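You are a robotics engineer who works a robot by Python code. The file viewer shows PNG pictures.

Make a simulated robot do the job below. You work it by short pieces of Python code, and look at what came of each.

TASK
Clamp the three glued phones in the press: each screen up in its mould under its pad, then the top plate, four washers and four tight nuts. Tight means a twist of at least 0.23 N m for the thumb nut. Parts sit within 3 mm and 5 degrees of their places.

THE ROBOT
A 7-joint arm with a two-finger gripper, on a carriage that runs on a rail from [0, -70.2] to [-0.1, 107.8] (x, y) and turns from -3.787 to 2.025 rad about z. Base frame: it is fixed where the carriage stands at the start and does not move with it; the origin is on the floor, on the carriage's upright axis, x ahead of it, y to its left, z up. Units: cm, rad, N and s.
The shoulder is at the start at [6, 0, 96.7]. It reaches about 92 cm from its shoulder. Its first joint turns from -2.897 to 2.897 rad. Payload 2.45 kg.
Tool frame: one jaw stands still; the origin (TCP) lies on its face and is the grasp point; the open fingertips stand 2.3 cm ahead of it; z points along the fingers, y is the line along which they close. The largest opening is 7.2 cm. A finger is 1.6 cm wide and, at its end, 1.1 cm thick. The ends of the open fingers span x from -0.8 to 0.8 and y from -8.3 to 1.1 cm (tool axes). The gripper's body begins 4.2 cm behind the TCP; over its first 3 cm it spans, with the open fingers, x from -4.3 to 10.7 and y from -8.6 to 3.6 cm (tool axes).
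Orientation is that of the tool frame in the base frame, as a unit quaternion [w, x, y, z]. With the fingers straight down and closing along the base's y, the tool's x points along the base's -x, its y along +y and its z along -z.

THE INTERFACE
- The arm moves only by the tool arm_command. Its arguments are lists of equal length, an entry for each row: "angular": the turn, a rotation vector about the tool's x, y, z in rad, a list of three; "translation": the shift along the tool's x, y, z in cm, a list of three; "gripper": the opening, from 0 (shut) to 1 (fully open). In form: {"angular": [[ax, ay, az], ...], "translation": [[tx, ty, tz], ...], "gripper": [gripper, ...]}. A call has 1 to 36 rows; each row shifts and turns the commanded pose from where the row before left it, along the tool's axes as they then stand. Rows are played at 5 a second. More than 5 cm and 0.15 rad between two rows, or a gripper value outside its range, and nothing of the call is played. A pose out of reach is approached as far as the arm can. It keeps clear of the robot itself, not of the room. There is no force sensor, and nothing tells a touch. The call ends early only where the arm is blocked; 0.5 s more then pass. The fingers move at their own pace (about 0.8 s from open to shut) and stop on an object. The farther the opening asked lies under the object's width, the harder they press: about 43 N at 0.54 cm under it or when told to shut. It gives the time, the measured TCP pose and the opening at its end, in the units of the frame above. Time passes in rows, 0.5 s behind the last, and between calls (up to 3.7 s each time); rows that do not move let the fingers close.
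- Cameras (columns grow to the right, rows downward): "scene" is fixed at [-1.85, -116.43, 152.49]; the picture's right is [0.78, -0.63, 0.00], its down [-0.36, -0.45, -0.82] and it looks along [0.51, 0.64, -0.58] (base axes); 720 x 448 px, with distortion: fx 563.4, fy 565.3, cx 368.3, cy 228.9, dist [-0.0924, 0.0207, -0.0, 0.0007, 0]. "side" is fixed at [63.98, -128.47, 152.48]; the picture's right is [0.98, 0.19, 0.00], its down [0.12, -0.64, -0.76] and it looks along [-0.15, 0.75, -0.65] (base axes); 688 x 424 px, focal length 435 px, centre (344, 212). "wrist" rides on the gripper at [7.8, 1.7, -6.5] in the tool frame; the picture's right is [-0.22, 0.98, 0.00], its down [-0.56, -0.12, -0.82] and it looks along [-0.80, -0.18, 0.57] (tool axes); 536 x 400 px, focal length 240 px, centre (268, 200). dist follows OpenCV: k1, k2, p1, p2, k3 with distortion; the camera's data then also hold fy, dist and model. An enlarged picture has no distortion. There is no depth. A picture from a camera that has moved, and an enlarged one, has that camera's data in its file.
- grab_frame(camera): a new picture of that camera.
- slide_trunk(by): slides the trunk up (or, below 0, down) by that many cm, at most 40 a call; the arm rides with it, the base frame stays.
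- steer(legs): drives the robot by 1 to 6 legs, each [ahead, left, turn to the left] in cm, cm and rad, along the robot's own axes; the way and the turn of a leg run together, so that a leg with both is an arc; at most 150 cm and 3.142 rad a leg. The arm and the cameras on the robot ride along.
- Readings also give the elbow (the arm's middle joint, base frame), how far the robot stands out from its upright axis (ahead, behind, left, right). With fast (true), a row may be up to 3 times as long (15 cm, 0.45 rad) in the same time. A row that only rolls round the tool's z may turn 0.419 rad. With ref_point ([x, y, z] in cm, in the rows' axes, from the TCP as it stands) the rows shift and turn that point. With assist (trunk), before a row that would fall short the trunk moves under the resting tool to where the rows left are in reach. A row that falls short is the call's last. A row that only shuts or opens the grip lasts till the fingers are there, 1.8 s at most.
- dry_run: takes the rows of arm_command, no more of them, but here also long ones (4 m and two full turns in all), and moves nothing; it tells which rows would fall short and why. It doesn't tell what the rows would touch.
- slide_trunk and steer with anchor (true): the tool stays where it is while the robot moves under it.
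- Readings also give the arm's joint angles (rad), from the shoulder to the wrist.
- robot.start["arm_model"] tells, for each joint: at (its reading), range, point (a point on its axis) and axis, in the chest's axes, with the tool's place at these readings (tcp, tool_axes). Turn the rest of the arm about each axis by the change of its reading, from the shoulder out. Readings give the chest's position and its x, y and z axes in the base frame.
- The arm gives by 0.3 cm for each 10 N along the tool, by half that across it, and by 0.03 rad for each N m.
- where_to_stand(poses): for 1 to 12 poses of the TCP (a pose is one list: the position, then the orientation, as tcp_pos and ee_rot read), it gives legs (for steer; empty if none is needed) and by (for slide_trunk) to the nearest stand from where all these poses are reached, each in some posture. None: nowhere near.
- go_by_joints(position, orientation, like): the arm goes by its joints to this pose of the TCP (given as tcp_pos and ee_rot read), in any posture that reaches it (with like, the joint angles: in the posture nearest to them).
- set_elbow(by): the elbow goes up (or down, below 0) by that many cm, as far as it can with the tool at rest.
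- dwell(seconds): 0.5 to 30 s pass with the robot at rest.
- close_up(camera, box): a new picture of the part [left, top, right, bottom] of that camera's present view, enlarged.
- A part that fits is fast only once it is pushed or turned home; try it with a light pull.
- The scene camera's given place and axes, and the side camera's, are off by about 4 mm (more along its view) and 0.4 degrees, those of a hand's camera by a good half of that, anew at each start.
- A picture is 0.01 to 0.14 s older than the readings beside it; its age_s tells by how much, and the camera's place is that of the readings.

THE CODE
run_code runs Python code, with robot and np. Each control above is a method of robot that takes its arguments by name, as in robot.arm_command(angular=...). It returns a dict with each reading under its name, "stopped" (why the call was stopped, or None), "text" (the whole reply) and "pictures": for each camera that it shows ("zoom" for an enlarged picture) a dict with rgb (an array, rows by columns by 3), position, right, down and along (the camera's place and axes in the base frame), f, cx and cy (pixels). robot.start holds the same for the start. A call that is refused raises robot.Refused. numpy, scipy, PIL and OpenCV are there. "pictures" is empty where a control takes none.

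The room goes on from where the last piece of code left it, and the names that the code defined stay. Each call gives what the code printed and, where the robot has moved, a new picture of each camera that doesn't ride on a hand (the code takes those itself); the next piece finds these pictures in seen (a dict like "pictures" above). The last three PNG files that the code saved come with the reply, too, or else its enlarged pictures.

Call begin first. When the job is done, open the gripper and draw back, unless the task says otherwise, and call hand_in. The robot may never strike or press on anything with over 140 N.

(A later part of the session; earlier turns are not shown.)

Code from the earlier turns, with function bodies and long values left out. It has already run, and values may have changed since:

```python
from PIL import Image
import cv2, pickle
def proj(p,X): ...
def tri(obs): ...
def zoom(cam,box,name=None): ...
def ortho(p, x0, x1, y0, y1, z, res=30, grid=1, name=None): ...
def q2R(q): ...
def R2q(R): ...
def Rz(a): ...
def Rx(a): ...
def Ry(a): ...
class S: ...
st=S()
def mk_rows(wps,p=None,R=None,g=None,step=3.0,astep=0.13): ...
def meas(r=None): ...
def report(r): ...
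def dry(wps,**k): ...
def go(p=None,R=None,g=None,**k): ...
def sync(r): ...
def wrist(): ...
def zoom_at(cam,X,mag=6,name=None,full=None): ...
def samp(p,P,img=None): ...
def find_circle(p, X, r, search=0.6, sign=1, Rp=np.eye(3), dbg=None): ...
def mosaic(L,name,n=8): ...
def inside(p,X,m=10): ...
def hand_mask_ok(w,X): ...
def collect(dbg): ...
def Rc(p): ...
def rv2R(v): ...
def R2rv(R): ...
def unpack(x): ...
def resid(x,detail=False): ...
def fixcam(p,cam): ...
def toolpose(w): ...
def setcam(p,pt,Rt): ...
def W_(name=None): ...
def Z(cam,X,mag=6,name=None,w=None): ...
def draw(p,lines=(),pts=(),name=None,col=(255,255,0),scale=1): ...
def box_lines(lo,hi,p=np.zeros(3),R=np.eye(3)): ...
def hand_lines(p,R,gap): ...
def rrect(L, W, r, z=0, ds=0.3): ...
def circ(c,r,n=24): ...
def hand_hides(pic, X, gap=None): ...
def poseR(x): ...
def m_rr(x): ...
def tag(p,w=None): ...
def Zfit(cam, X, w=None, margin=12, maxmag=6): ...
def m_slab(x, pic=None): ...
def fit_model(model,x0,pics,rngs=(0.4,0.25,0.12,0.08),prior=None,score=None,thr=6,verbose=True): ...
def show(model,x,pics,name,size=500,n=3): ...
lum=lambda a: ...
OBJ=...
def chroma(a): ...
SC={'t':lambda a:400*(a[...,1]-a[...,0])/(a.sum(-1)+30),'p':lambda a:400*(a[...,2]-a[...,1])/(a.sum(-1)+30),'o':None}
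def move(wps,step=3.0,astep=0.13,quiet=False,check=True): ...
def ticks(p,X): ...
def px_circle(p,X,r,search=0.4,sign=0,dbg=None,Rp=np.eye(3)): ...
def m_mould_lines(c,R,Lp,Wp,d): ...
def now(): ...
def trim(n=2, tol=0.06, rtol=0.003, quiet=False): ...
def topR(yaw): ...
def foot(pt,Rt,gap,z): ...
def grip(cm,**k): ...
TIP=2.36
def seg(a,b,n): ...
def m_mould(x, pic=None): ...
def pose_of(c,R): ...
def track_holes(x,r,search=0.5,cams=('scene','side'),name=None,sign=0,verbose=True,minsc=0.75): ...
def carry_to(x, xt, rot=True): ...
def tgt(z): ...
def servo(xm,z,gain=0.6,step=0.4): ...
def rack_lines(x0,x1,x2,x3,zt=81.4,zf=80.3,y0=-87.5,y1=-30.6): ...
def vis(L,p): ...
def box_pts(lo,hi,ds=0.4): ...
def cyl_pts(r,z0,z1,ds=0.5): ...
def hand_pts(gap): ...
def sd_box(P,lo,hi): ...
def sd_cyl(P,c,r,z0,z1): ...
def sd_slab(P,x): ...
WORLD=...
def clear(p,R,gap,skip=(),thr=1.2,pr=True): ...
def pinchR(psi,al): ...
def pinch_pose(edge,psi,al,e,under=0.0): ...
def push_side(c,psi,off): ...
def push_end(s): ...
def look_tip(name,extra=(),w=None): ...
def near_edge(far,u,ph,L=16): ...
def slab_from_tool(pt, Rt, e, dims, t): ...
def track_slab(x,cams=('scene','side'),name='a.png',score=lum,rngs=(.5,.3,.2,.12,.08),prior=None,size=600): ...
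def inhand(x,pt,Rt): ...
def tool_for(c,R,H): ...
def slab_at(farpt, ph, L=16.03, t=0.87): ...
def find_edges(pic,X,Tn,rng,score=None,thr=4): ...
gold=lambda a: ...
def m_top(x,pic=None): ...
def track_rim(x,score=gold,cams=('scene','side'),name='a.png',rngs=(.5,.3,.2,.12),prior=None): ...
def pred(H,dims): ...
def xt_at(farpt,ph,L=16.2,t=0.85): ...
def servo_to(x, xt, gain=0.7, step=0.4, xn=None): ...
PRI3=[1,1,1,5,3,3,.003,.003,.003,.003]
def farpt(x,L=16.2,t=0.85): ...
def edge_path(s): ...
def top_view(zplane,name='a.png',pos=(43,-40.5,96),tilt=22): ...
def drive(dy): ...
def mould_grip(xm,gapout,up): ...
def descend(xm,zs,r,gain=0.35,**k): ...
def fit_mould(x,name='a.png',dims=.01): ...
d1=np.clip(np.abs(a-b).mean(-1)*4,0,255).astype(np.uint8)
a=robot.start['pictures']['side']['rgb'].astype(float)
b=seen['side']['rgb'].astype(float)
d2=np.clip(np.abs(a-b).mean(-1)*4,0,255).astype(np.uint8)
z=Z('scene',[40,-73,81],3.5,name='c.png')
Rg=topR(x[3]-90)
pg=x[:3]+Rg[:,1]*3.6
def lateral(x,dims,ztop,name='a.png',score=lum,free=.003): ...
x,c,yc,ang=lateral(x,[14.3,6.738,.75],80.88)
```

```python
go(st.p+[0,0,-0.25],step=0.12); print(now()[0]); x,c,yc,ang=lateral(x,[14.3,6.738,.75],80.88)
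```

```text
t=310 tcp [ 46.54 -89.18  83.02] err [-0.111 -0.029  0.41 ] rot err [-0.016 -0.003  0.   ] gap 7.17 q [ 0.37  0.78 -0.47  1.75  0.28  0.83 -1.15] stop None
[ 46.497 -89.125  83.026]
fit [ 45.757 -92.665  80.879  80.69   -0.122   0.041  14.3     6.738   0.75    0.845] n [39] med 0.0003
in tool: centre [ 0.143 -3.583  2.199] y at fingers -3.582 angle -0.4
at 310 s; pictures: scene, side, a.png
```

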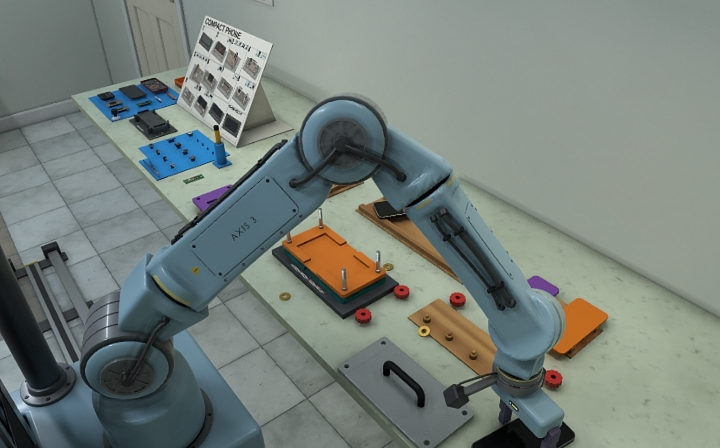

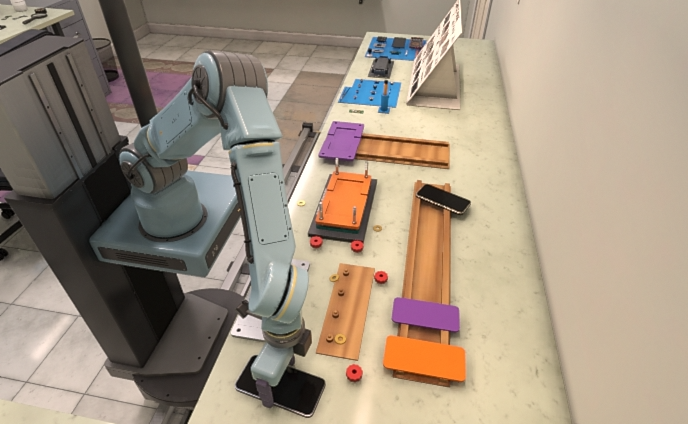

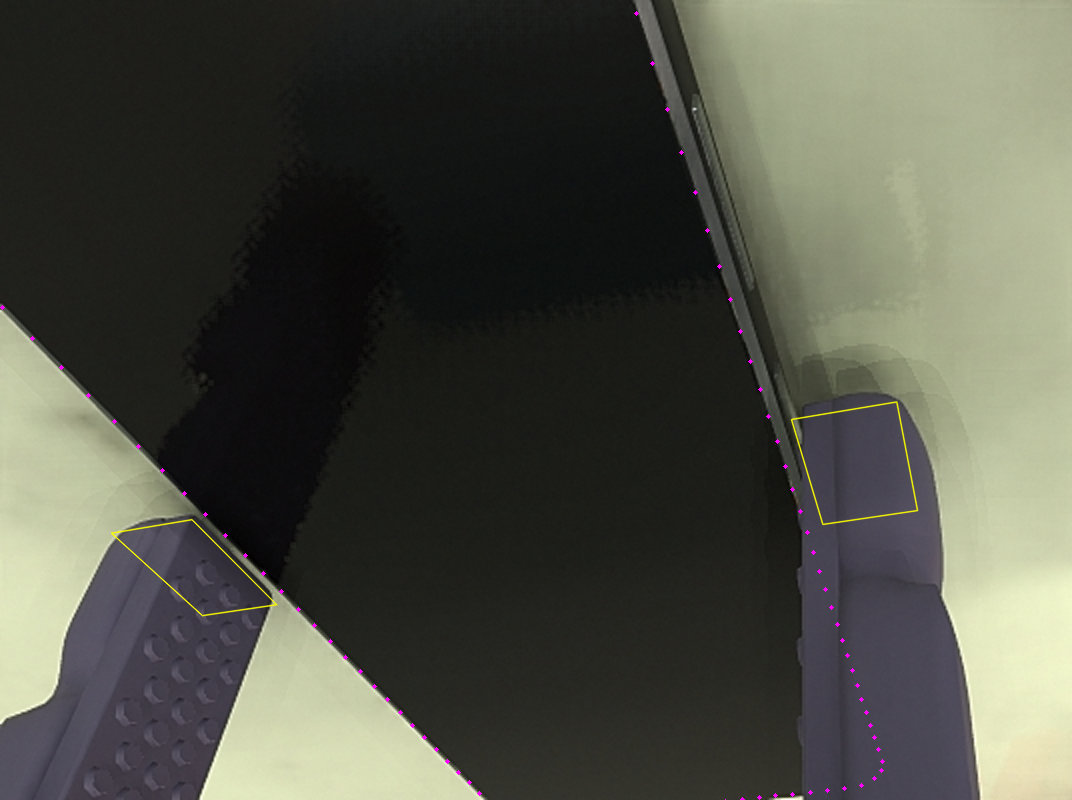

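```python
go(st.p+[0,0,0.5],step=0.2); x,c,yc,ang=lateral(x,[14.3,6.738,.75],80.88)
for i in range(3):
    if abs(yc+3.5)<0.025: break
    go(st.p+st.R[:,1]*np.clip((yc+3.5)*0.7,-.08,.08),step=0.2); x,c,yc,ang=lateral(x,[14.3,6.738,.75],80.88)
go(st.p+[0,0,-0.45],step=0.12); x,c,yc,ang=lateral(x,[14.3,6.738,.75],80.88)
```

```text
t=311 tcp [ 46.63 -89.11  83.39] err [-0.021  0.041  0.28 ] rot err [-0.002 -0.002 -0.002] gap 7.18 q [ 0.38  0.78 -0.47  1.75  0.27  0.85 -1.16] stop None
fit [ 45.88  -92.617  80.894  80.523  -0.121   0.041  14.3     6.738   0.75    0.845] n [43] med 0.0005
in tool: centre [ 0.093 -3.614  2.423] y at fingers -3.613 angle -0.41
t=312 tcp [ 46.49 -89.13  83.26] err [-0.147  0.1    0.15 ] rot err [-0.002 -0.002 -0.002] gap 7.18 q [ 0.38  0.78 -0.47  1.75  0.27  0.85 -1.16] stop None
fit [ 45.858 -92.582  80.9    80.599  -0.12    0.042  14.3     6.738   0.75    0.845] n [42] med 0.0008
in tool: centre [ 0.045 -3.505  2.408] y at fingers -3.505 angle -0.43
t=313 tcp [ 46.52 -89.31  82.8 ] err [-0.117 -0.08   0.14 ] rot err [-0.002 -0.002 -0.002] gap 7.18 q [ 0.39  0.78 -0.46  1.75  0.28  0.84 -1.16] stop None
fit [ 45.843 -92.652  80.892  80.516  -0.12    0.042  14.3     6.738   0.75    0.845] n [36] med 0.0005
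in tool: centre [ 0.123 -3.467  1.946] y at fingers -3.466 angle -0.36
at 313 s; pictures: scene, side, a.png
```

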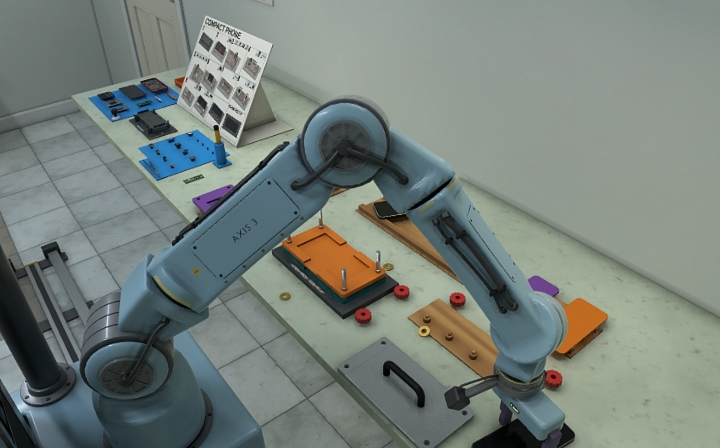

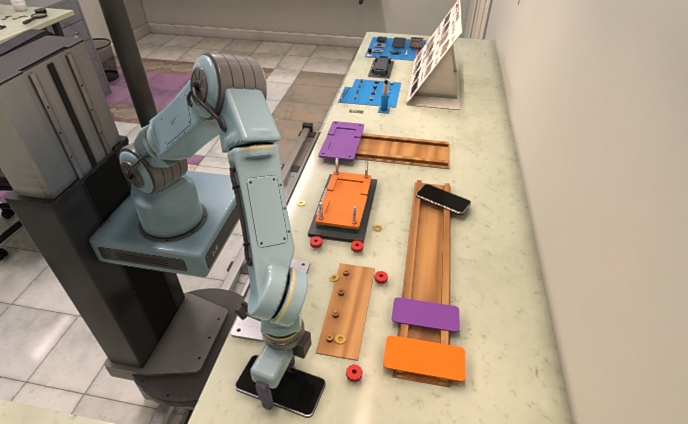

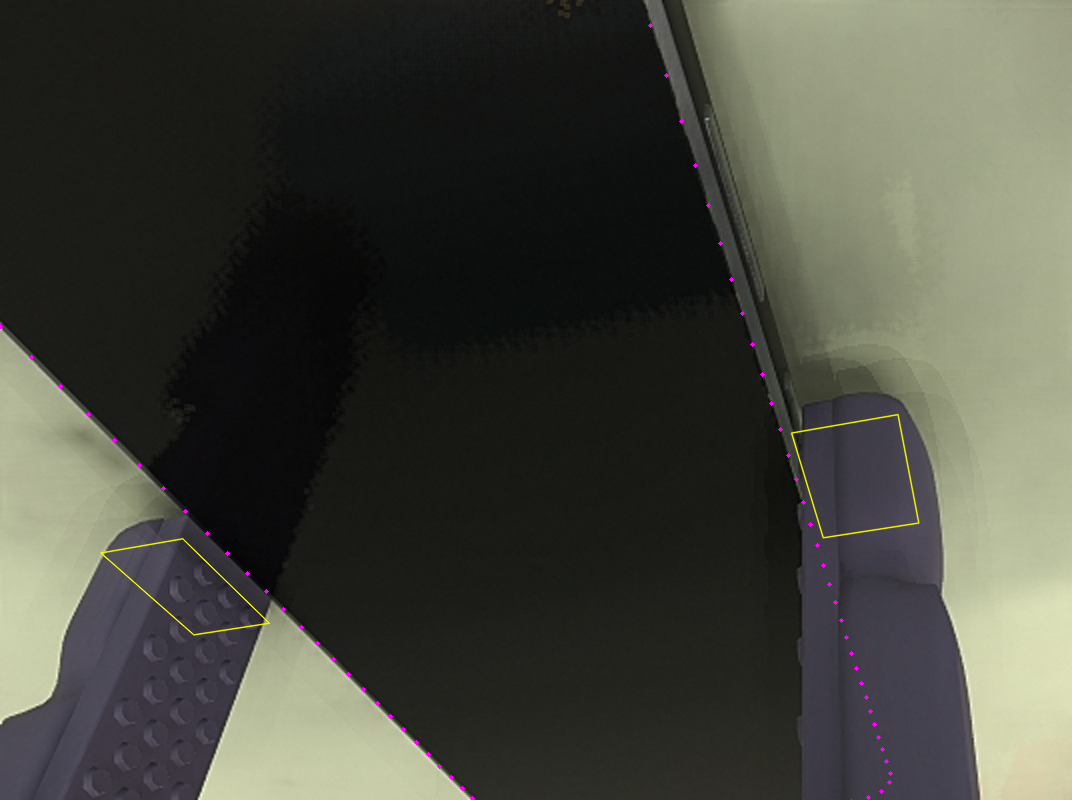

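```python
go(st.p-st.R[:,0]*0.65+st.R[:,1]*0.02,step=0.15)
go(st.p+[0,0,-0.25],step=0.12); print(now()[0])
grip(6.6)
x,c,yc,ang=lateral(x,[14.3,6.738,.75],80.88)
pt,Rt=now(); H=inhand(x,pt,Rt)
go(st.p+[0,0,2],step=0.5)
move([(st.p+[0,0,11],None),([50,-65,96],topR(-50)),([51.6,-43.5,95],topR(-90))],step=2.5,astep=0.1); print(st.last['elbow'])
x=pred(H,[14.3,6.738,.75,.85]); print(x)
w=W_('b.png'); pics=[Zfit(c,m_slab(x)[0],w,margin=6) for c in('scene','side')]; show(m_top,x,pics,'c.png',size=700)
```

```text
t=314 tcp [ 46.97 -89.42  82.77] err [-0.311 -0.1    0.11 ] rot err [-0.002 -0.002 -0.002] gap 7.18 q [ 0.37  0.8  -0.49  1.73  0.3   0.86 -1.18] stop None
t=315 tcp [ 47.01 -89.39  82.49] err [-0.271 -0.07   0.08 ] rot err [-0.002 -0.002 -0.002] gap 7.18 q [ 0.37  0.8  -0.49  1.73  0.3   0.86 -1.18] stop None
[ 47.024 -89.349  82.484]
t=316 tcp [ 46.92 -89.33  82.58] err [-0.361 -0.01   0.17 ] rot err [-0.002 -0.002 -0.002] gap 7.02 q [ 0.37  0.81 -0.49  1.72  0.3   0.86 -1.18] stop None
fit [ 45.864 -92.561  80.851  80.618  -0.12    0.041  14.3     6.738   0.75    0.845] n [35] med 0.0007
in tool: centre [ 0.597 -3.398  1.689] y at fingers -3.393 angle -0.47
t=317 tcp [ 47.07 -89.5   84.57] err [-0.211 -0.18   0.16 ] rot err [-0.    -0.002 -0.002] gap 7.02 q [ 0.36  0.77 -0.5   1.72  0.26  0.91 -1.18] stop None
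t=322 tcp [ 51.26 -43.44  94.94] err [-0.34  0.06 -0.06] rot err [-0.003 -0.006  0.003] gap 7.02 q [-0.98  0.64 -1.04  1.89  0.34  1.18  0.89] stop None
[23.38, -35.41, 127.83]
[ 47.905 -42.817  93.269   0.659  -0.179  -0.309  14.3     6.738   0.75    0.85 ]
at 322 s; pictures: scene, side, a.png, b.png, c.png
```

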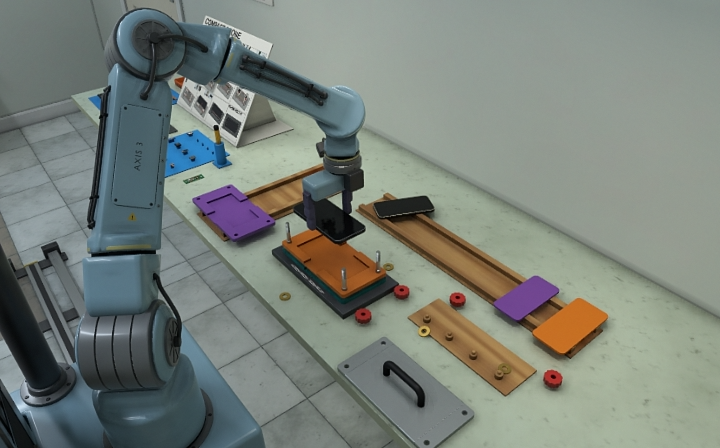

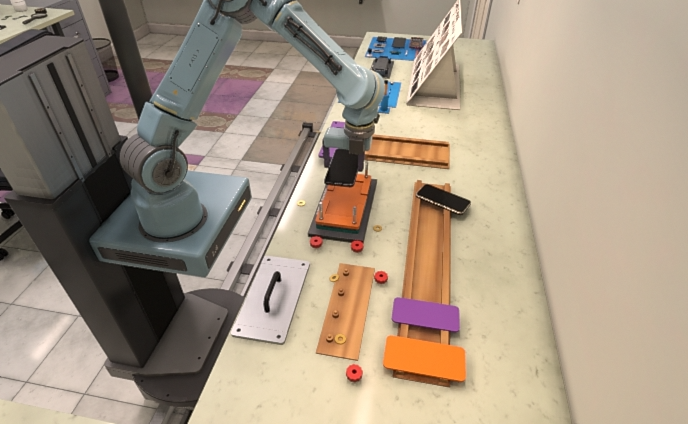

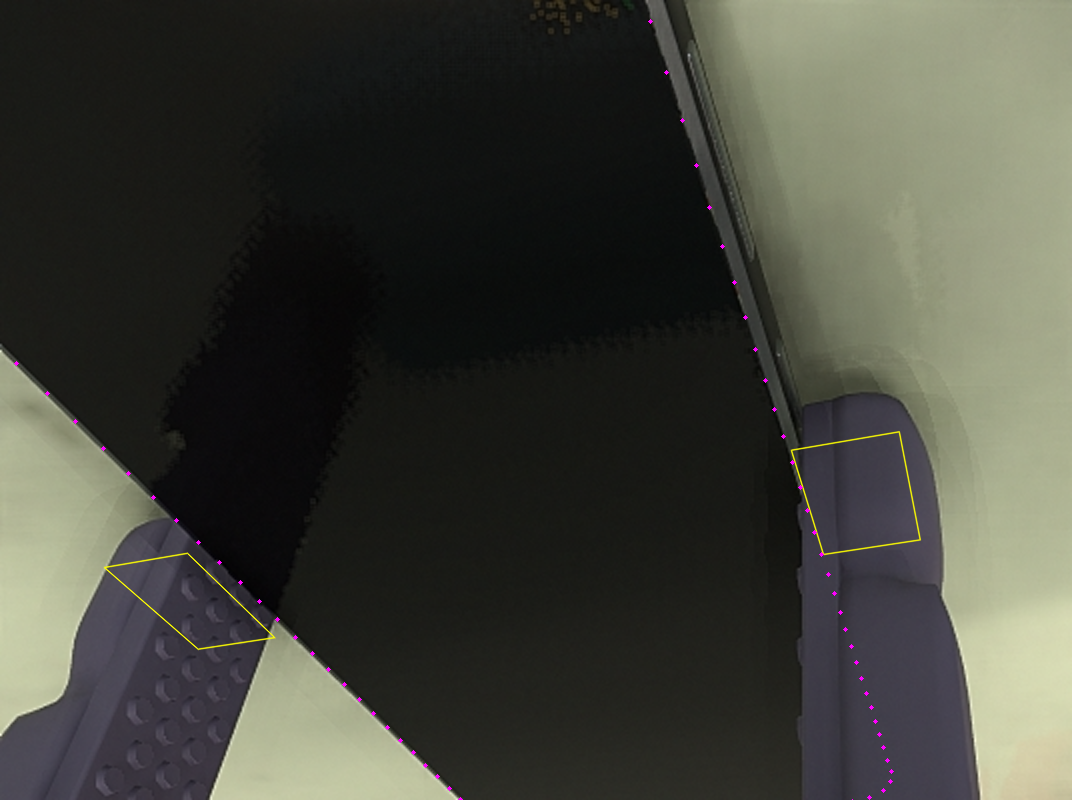

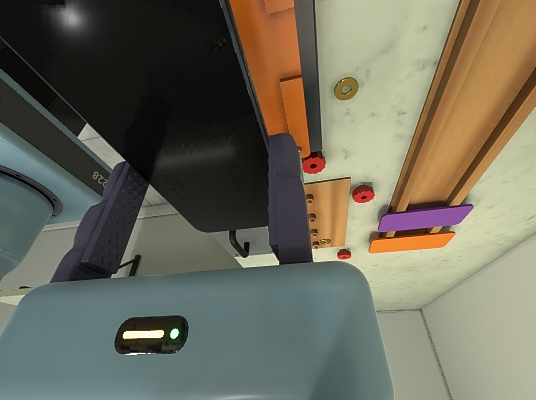

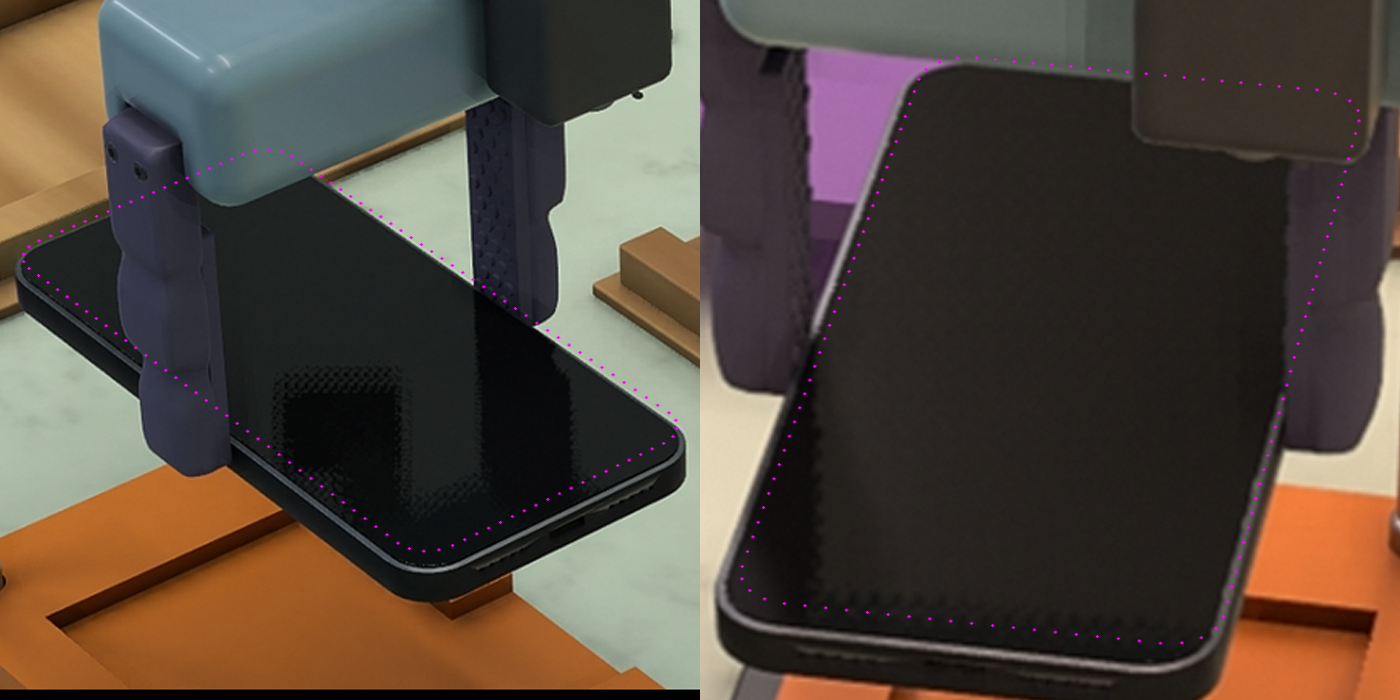

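```python
def m_phone(x,pic=None,f=0.14):
    P,Tn=rrect(x[6]-2*f,x[7]-2*f,max(x[8]-f,.1),-f); R=poseR(x); N=np.stack([Tn[:,1],-Tn[:,0],0*Tn[:,0]],1)
    if pic is not None:
        o=R.T@(pic['position']-x[:3]); V=o-P; vis=(V*N).sum(1)>0; P=P.copy(); P[vis,2]=-x[9]+f
        M=np.cross(Tn,V); M/=np.linalg.norm(M,axis=1,keepdims=True); M*=np.sign((M*N).sum(1))[:,None]; P=P+f*M
    return P@R.T+x[:3],Tn@R.T
red=lambda a:a[...,0]*1.0
def track_phone(x,score=red,cams=('scene','side'),name='a.png',rngs=(.4,.25,.15,.1),prior=PRI3,thr=15):
    w=W_(); X,_=m_slab(x); pics=[Zfit(c,X,w,margin=6) for c in cams]
    x=fit_model(m_phone,x,pics,rngs=rngs,prior=prior,score=score,thr=thr)
    if name: show(m_phone,x,pics,name,size=750)
    return x
DM=[14.75,7.1,1.0,.8]
go(st.p+[0.3,0,-3.5],step=1)
x0=pred(H,DM); x0[:3]+=[-0.15,-0.2,-0.1]
x=track_phone(x0,prior=[1,1,1,5,1,1,.1,.1,.1,.05]); pt,Rt=now(); H=inhand(x,pt,Rt); print(H[0])
```

```text
t=323 tcp [ 51.66 -43.37  91.55] err [-0.24  0.13  0.05] rot err [-0.004 -0.007  0.006] gap 7.02 q [-0.94  0.7  -0.99  1.92  0.43  1.1   0.86] stop None
fit [ 48.117 -42.897  89.628   0.366  -0.173  -1.183  14.855   7.023   0.973   0.867] n [84, 67] med 0.0067
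[ 0.463 -3.557  1.923]
at 323 s; pictures: scene, side, a.png
```

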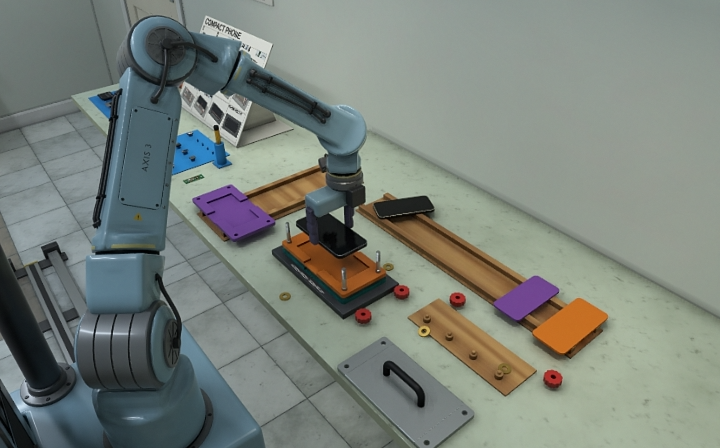

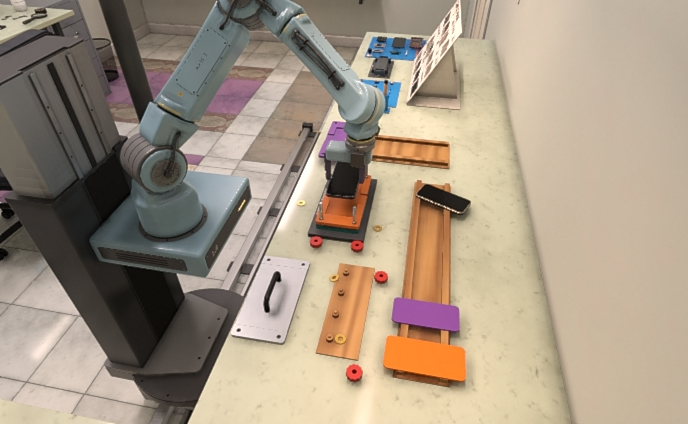

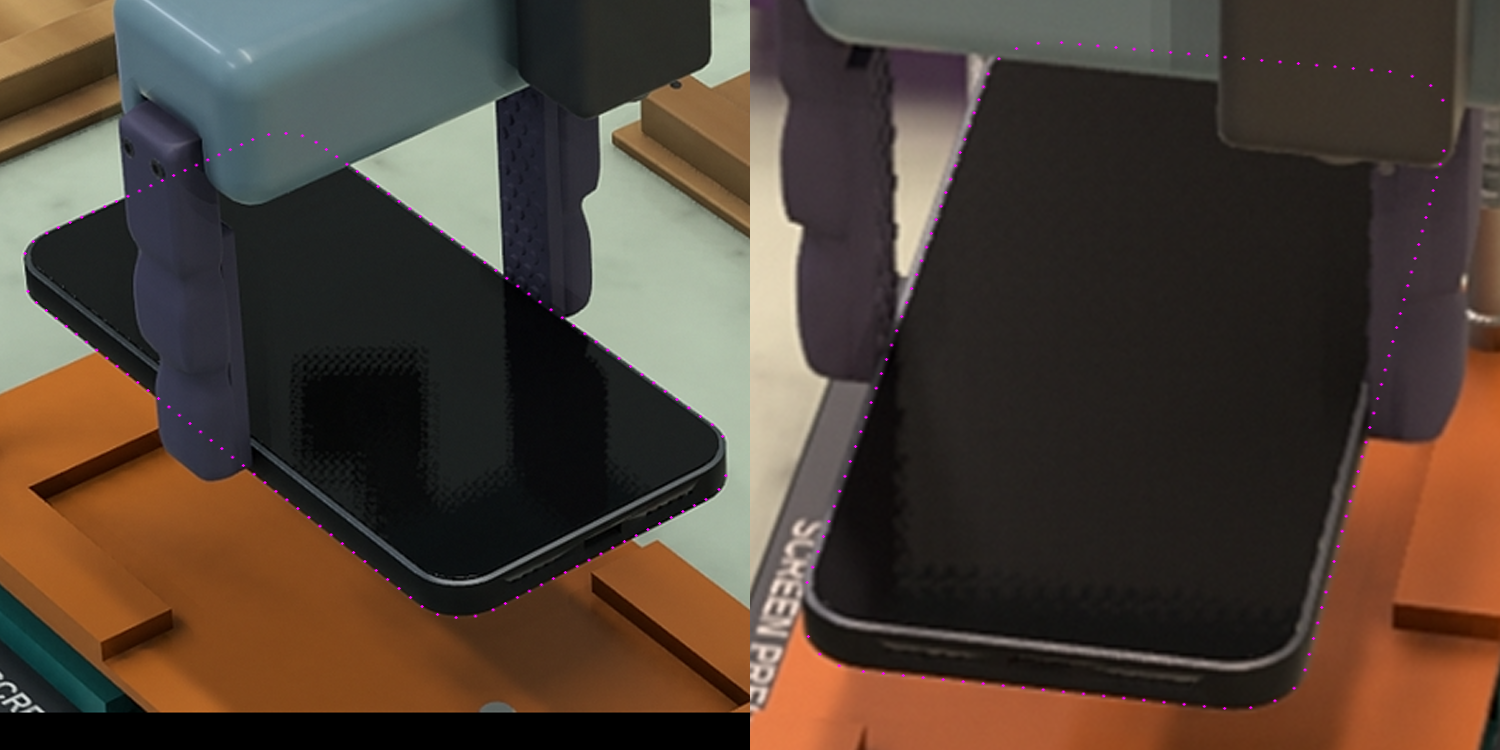

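```python
MC=np.array([48.07,-43.04]); 
def tg(z): return np.array([MC[0],MC[1],z,0,0,0.])
xe=x.copy(); xe[4:6]=[-0.15,-0.5]
go(*carry_to(xe,tg(85.4)),step=0.8)
rb=lambda a:a[...,0]-a[...,2]
x=track_phone(np.r_[tg(85.4),DM],score=rb,prior=[1,1,1,5,.5,.5,.1,.1,.1,.05]); pt,Rt=now(); print(inhand(x,pt,Rt)[0],R2rv(Rt@topR(-90).T))
```

```text
t=325 tcp [ 51.68 -43.75  87.35] err [-0.186 -0.078  0.113] rot err [-0.007 -0.004  0.004] gap 7.02 q [-0.9   0.77 -0.95  1.94  0.54  1.03  0.81] stop None
fit [ 48.166 -42.963  85.461   0.06   -0.172   0.041  14.584   7.195   0.982   0.745] n [50, 39] med 0.0045
[ 0.725 -3.491  1.911] [-0.005  0.005 -0.003]
at 325 s; pictures: scene, side, a.png
```

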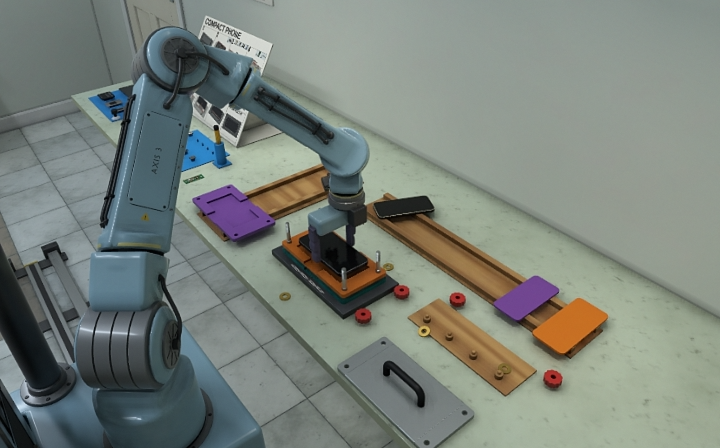

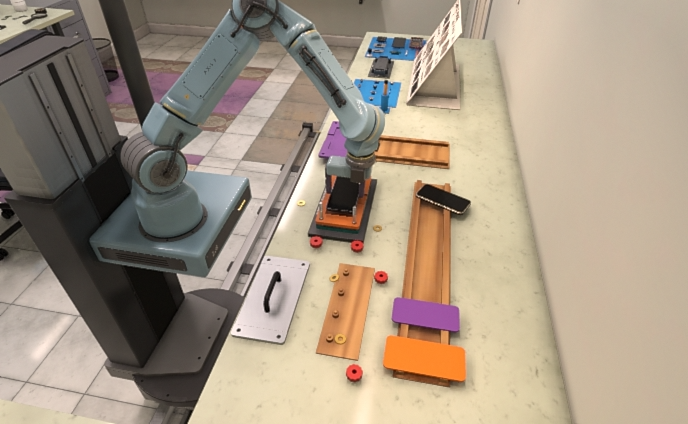

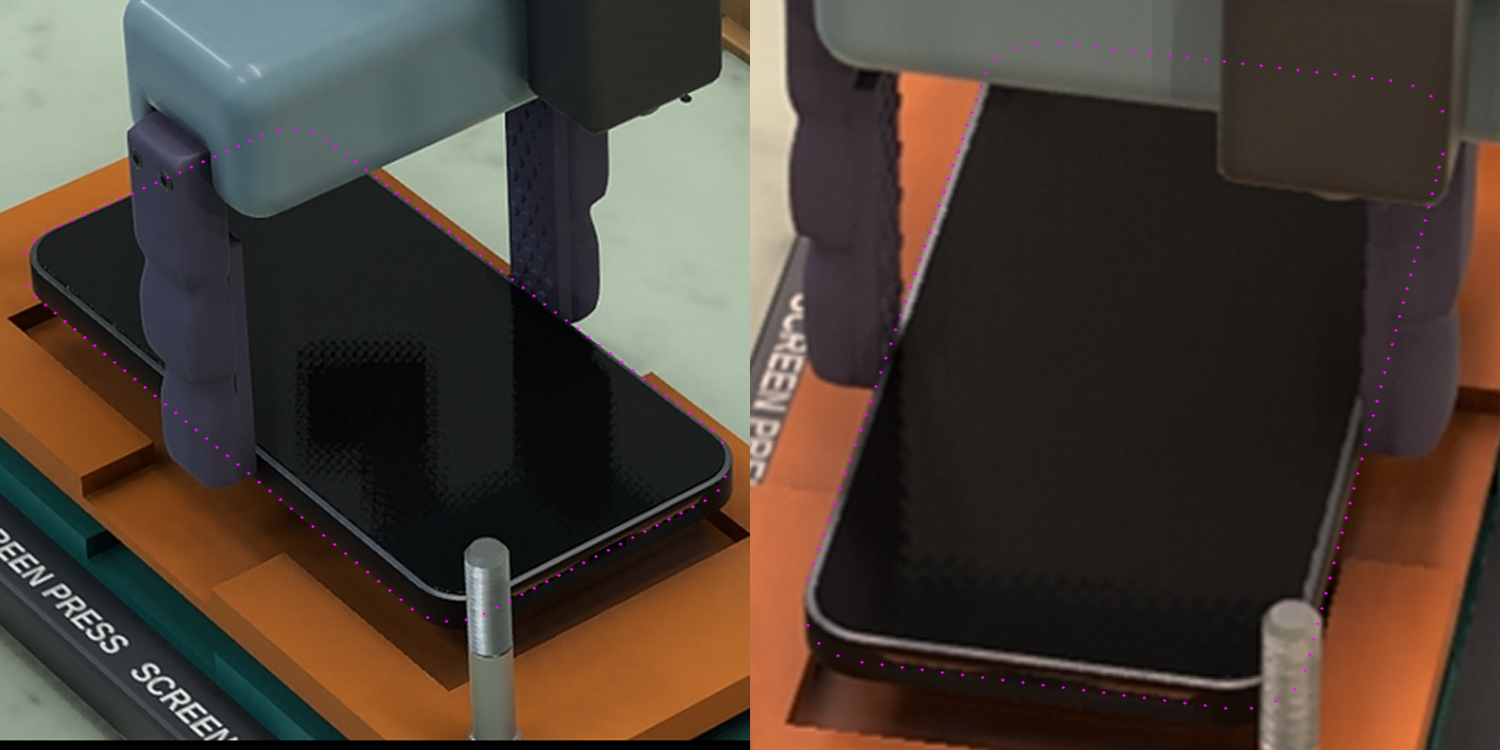

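```python
blue=lambda a:a[...,2]*1.0; blue.ridge=True
DMr=[14.62,7.0,.95,.8]
x=track_rim(np.r_[48.12,-43.0,85.4,0,-.2,0,DMr],score=blue,rngs=(.3,.2,.12,.1),prior=[1,1,1,5,1,1,.1,.1,.1,.005]); pt,Rt=now(); print(inhand(x,pt,Rt)[0])
```

```text
fit [ 48.15  -43.153  85.461   0.076  -0.025   0.086  14.725   6.995   1.021   0.8  ] n [71, 55] med 0.0067
[ 0.535 -3.507  1.912]
at 325 s; pictures: a.png
```

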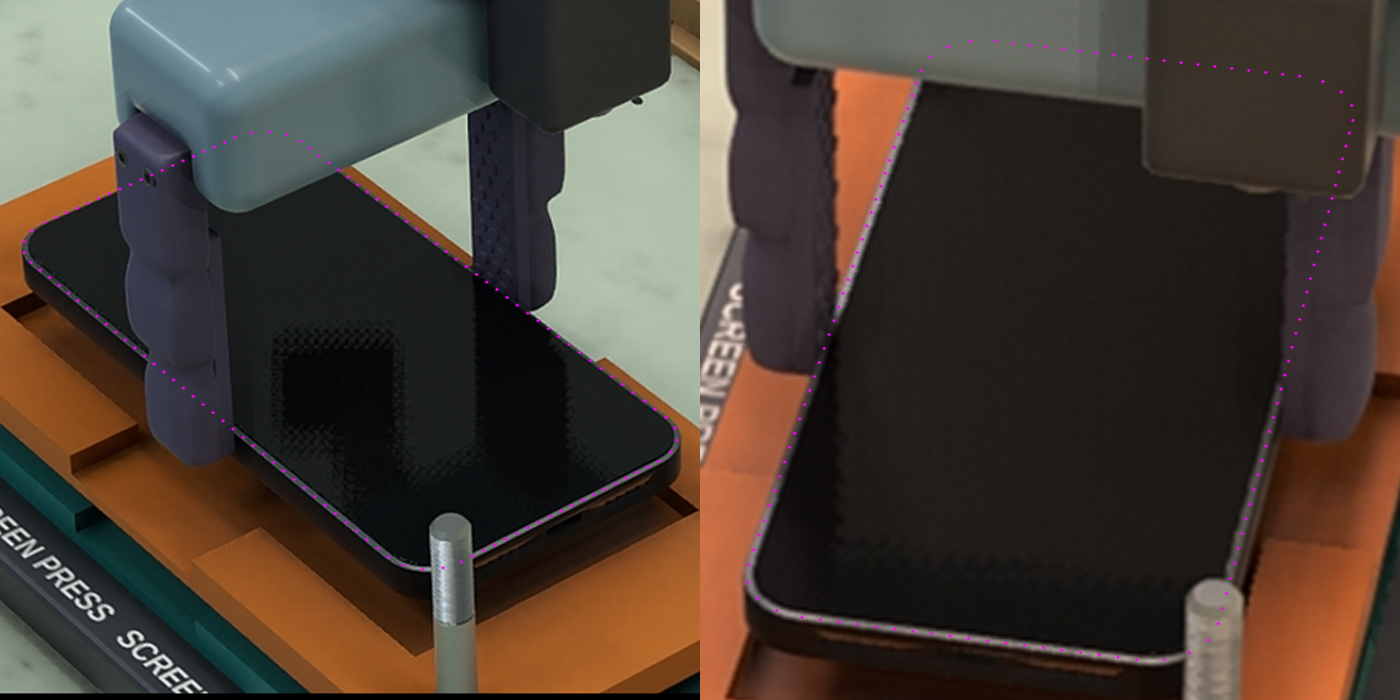

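```python
DMr=[14.72,7.0,1.0,.8]
def phone_down(x,zs,dims,score,gain=0.7):
    for z in zs:
        t0=tg(x[2]); xe=t0+(x[:6]-t0)*np.array([gain,gain,1,gain*.7,.3,.3]); go(*carry_to(xe,tg(z)),step=0.15)
        x=track_rim(np.r_[tg(z),dims],score=score,rngs=(.25,.15,.1),prior=[1,1,1,5,1,1,.003,.003,.003,.003])
        if x[2]-z>0.2 or np.abs(x[4:6]).max()>0.9: print('LAG/TILT'); break
    return x
x=phone_down(x,(85.0,84.75,84.6),DMr,blue)
```

```text
t=326 tcp [ 51.44 -43.56  86.76] err [-0.369  0.036 -0.017] rot err [-0.007 -0.001  0.004] gap 7.02 q [-0.9   0.78 -0.94  1.95  0.56  1.01  0.81] stop None
fit [ 47.978 -43.071  84.907   0.032  -0.107   0.112  14.72    7.      1.      0.8  ] n [75, 56] med 0.0079
t=327 tcp [ 51.47 -43.59  86.67] err [-0.401 -0.014  0.048] rot err [-0.008 -0.001  0.005] gap 7.02 q [-0.9   0.78 -0.94  1.95  0.56  1.01  0.81] stop None
fit [ 48.086 -43.141  84.741   0.06   -0.104   0.13   14.72    7.      1.      0.8  ] n [74, 56] med 0.0084
t=328 tcp [ 51.58 -43.64  86.46] err [-0.278 -0.132 -0.024] rot err [-0.008 -0.003  0.005] gap 7.02 q [-0.9   0.78 -0.94  1.95  0.56  1.01  0.81] stop None
fit [ 48.083 -43.01   84.61    0.081  -0.054   0.142  14.72    7.      1.      0.8  ] n [77, 55] med 0.0085
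at 328 s; pictures: scene, side, a.png
```

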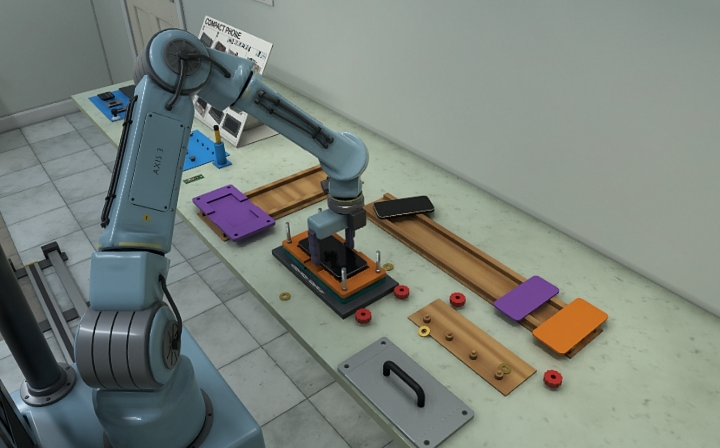

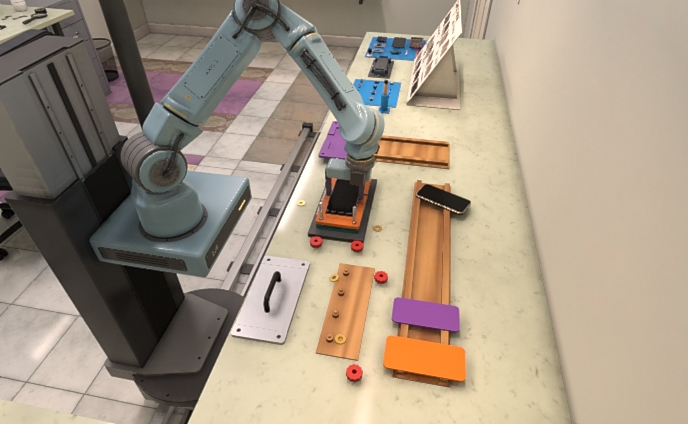

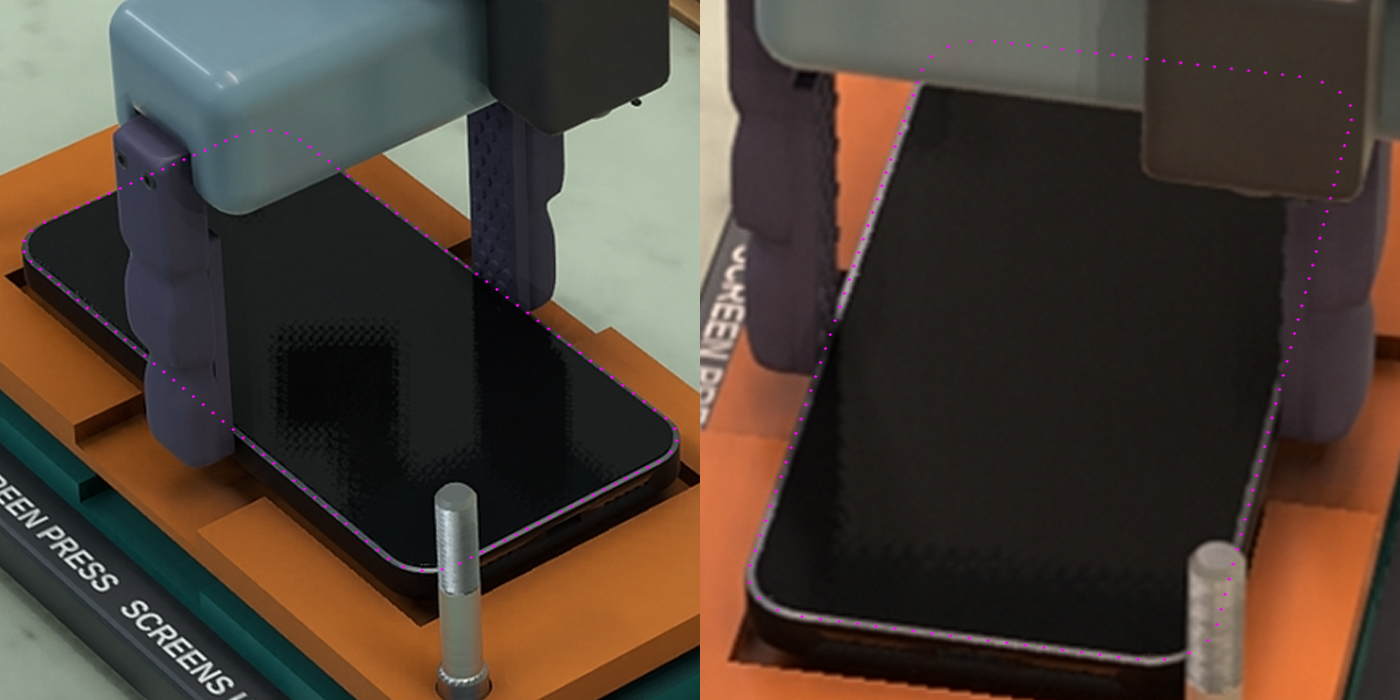

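```python
x=phone_down(x,(84.3,84.05,83.92),DMr,blue,gain=0.3)
```

```text
t=328 tcp [ 51.61 -43.47  86.33] err [-0.243  0.049  0.154] rot err [-0.008 -0.002  0.005] gap 7.02 q [-0.9   0.79 -0.93  1.95  0.57  1.    0.81] stop None
fit [ 48.115 -43.008  84.377   0.048  -0.101   0.12   14.72    7.      1.      0.8  ] n [76, 59] med 0.0087
t=329 tcp [ 51.7  -43.55  86.05] err [-0.138 -0.02   0.199] rot err [-0.009  0.001  0.003] gap 7.02 q [-0.89  0.79 -0.93  1.95  0.58  1.    0.8 ] stop None
fit [ 48.145 -42.984  84.086   0.022  -0.05    0.1    14.72    7.      1.      0.8  ] n [77, 60] med 0.0082
t=330 tcp [ 51.39 -43.57  85.8 ] err [-0.425 -0.022  0.113] rot err [-0.008 -0.002  0.006] gap 7.02 q [-0.89  0.79 -0.92  1.96  0.59  0.99  0.8 ] stop None
fit [ 48.014 -43.01   83.921   0.033   0.14   -0.164  14.72    7.      1.      0.8  ] n [74, 60] med 0.0079
at 330 s; pictures: scene, side, a.png
```

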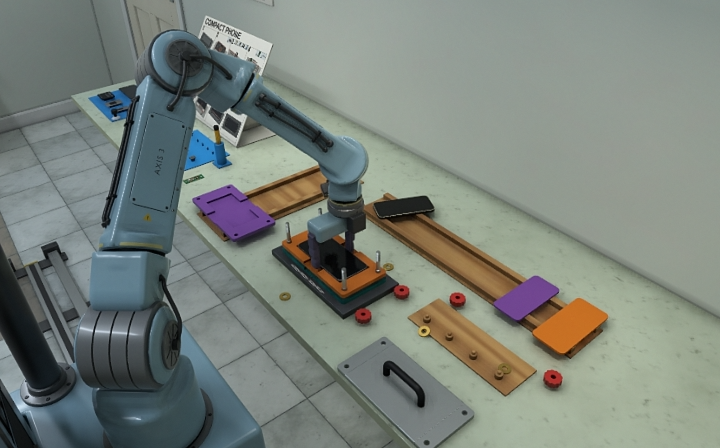

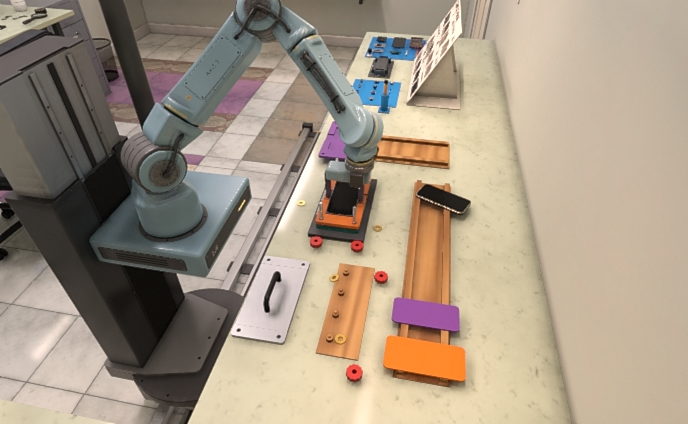

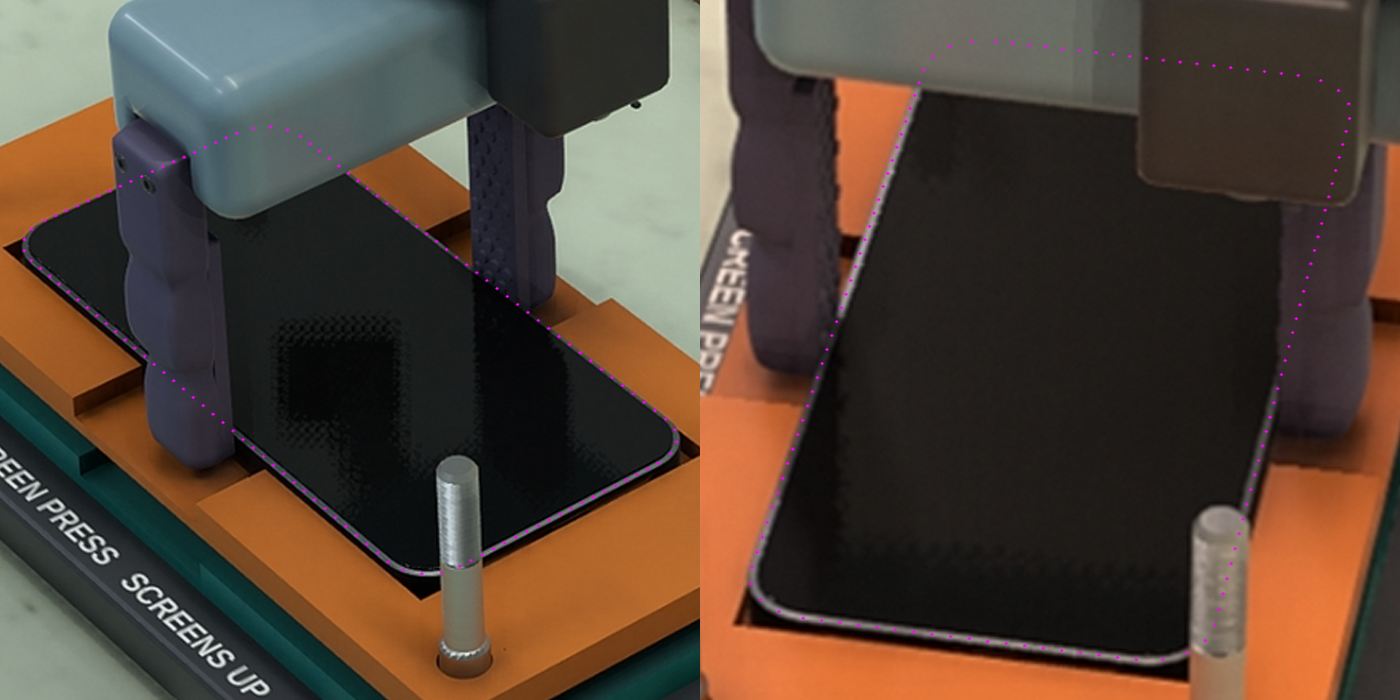

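```python
grip(7.2); go(st.p+[0.06,0,0]); go(st.p+[0,0,0.9],step=0.15)
x=track_rim(x,score=blue,rngs=(.25,.15,.1),prior=[1,1,1,5,1,1,.003,.003,.003,.003],name=None)
go(st.p+[0,0,10],step=2)
move([([60,-68,96],topR(-45)),([69,-80,90],topR(0))],step=2.5); trim(); print(st.last['elbow'])
x=track_rim(x,score=blue,rngs=(.25,.15,.1),prior=[1,1,1,5,1,1,.003,.003,.003,.003]); OBJ['mid']=x; st.stack=84.0
SC['o']=lambda a:400*(a[...,0]-a[...,2])/(a.sum(-1)+30)
xo=track_slab(np.r_[70.3,-83.65,81.85,90,0,0,14.4,6.7,.95,.4],cams=('scene','side','wrist'),score=SC['o'],name='b.png',prior=[1,1,.1,5,.3,.3,.2,.2,.05,.01],rngs=(.4,.25,.15,.08))
```

```text
t=331 tcp [ 51.42 -43.55  85.75] err [-0.395 -0.002  0.063] rot err [-0.008 -0.005  0.006] gap 7.21 q [-0.89  0.79 -0.92  1.96  0.59  0.99  0.8 ] stop None
t=331 tcp [ 51.58 -43.41  85.88] err [-0.295  0.138  0.193] rot err [-0.008 -0.005  0.006] gap 7.21 q [-0.89  0.79 -0.92  1.96  0.59  0.99  0.8 ] stop None
t=333 tcp [ 51.5  -43.5   86.73] err [-0.375  0.048  0.143] rot err [-0.008 -0.005  0.006] gap 7.21 q [-0.9   0.78 -0.93  1.95  0.57  1.    0.81] stop None
fit [ 48.015 -42.994  83.906   0.014  -0.042  -0.142  14.72    6.999   1.      0.8  ] n [85, 68] med 0.0086
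t=334 tcp [ 51.52 -43.47  96.63] err [-0.355  0.078  0.043] rot err [-0.008 -0.005  0.006] gap 7.21 q [-0.98  0.62 -1.06  1.85  0.29  1.23  0.9 ] stop None
t=338 tcp [ 68.83 -80.13  90.04] err [-0.17 -0.13  0.04] rot err [-0.006  0.004  0.004] gap 7.21 q [ 0.21  1.01 -0.41  0.94 -0.07  1.48 -0.99] stop None
trim 1 err [ 0.075  0.038 -0.083] rot [-0.004  0.002 -0.008]
[41.46, -64.1, 114.94]
fit [ 48.016 -43.019  83.928   0.053  -0.033  -0.53   14.72    6.999   1.      0.8  ] n [86, 77] med 0.0079
fit [ 70.327 -83.68   81.893  89.706   0.048  -0.321  14.404   6.692   0.938   0.402] n [113, 107, 77] med 0.0085
at 339 s; pictures: scene, side, a.png, b.png
```

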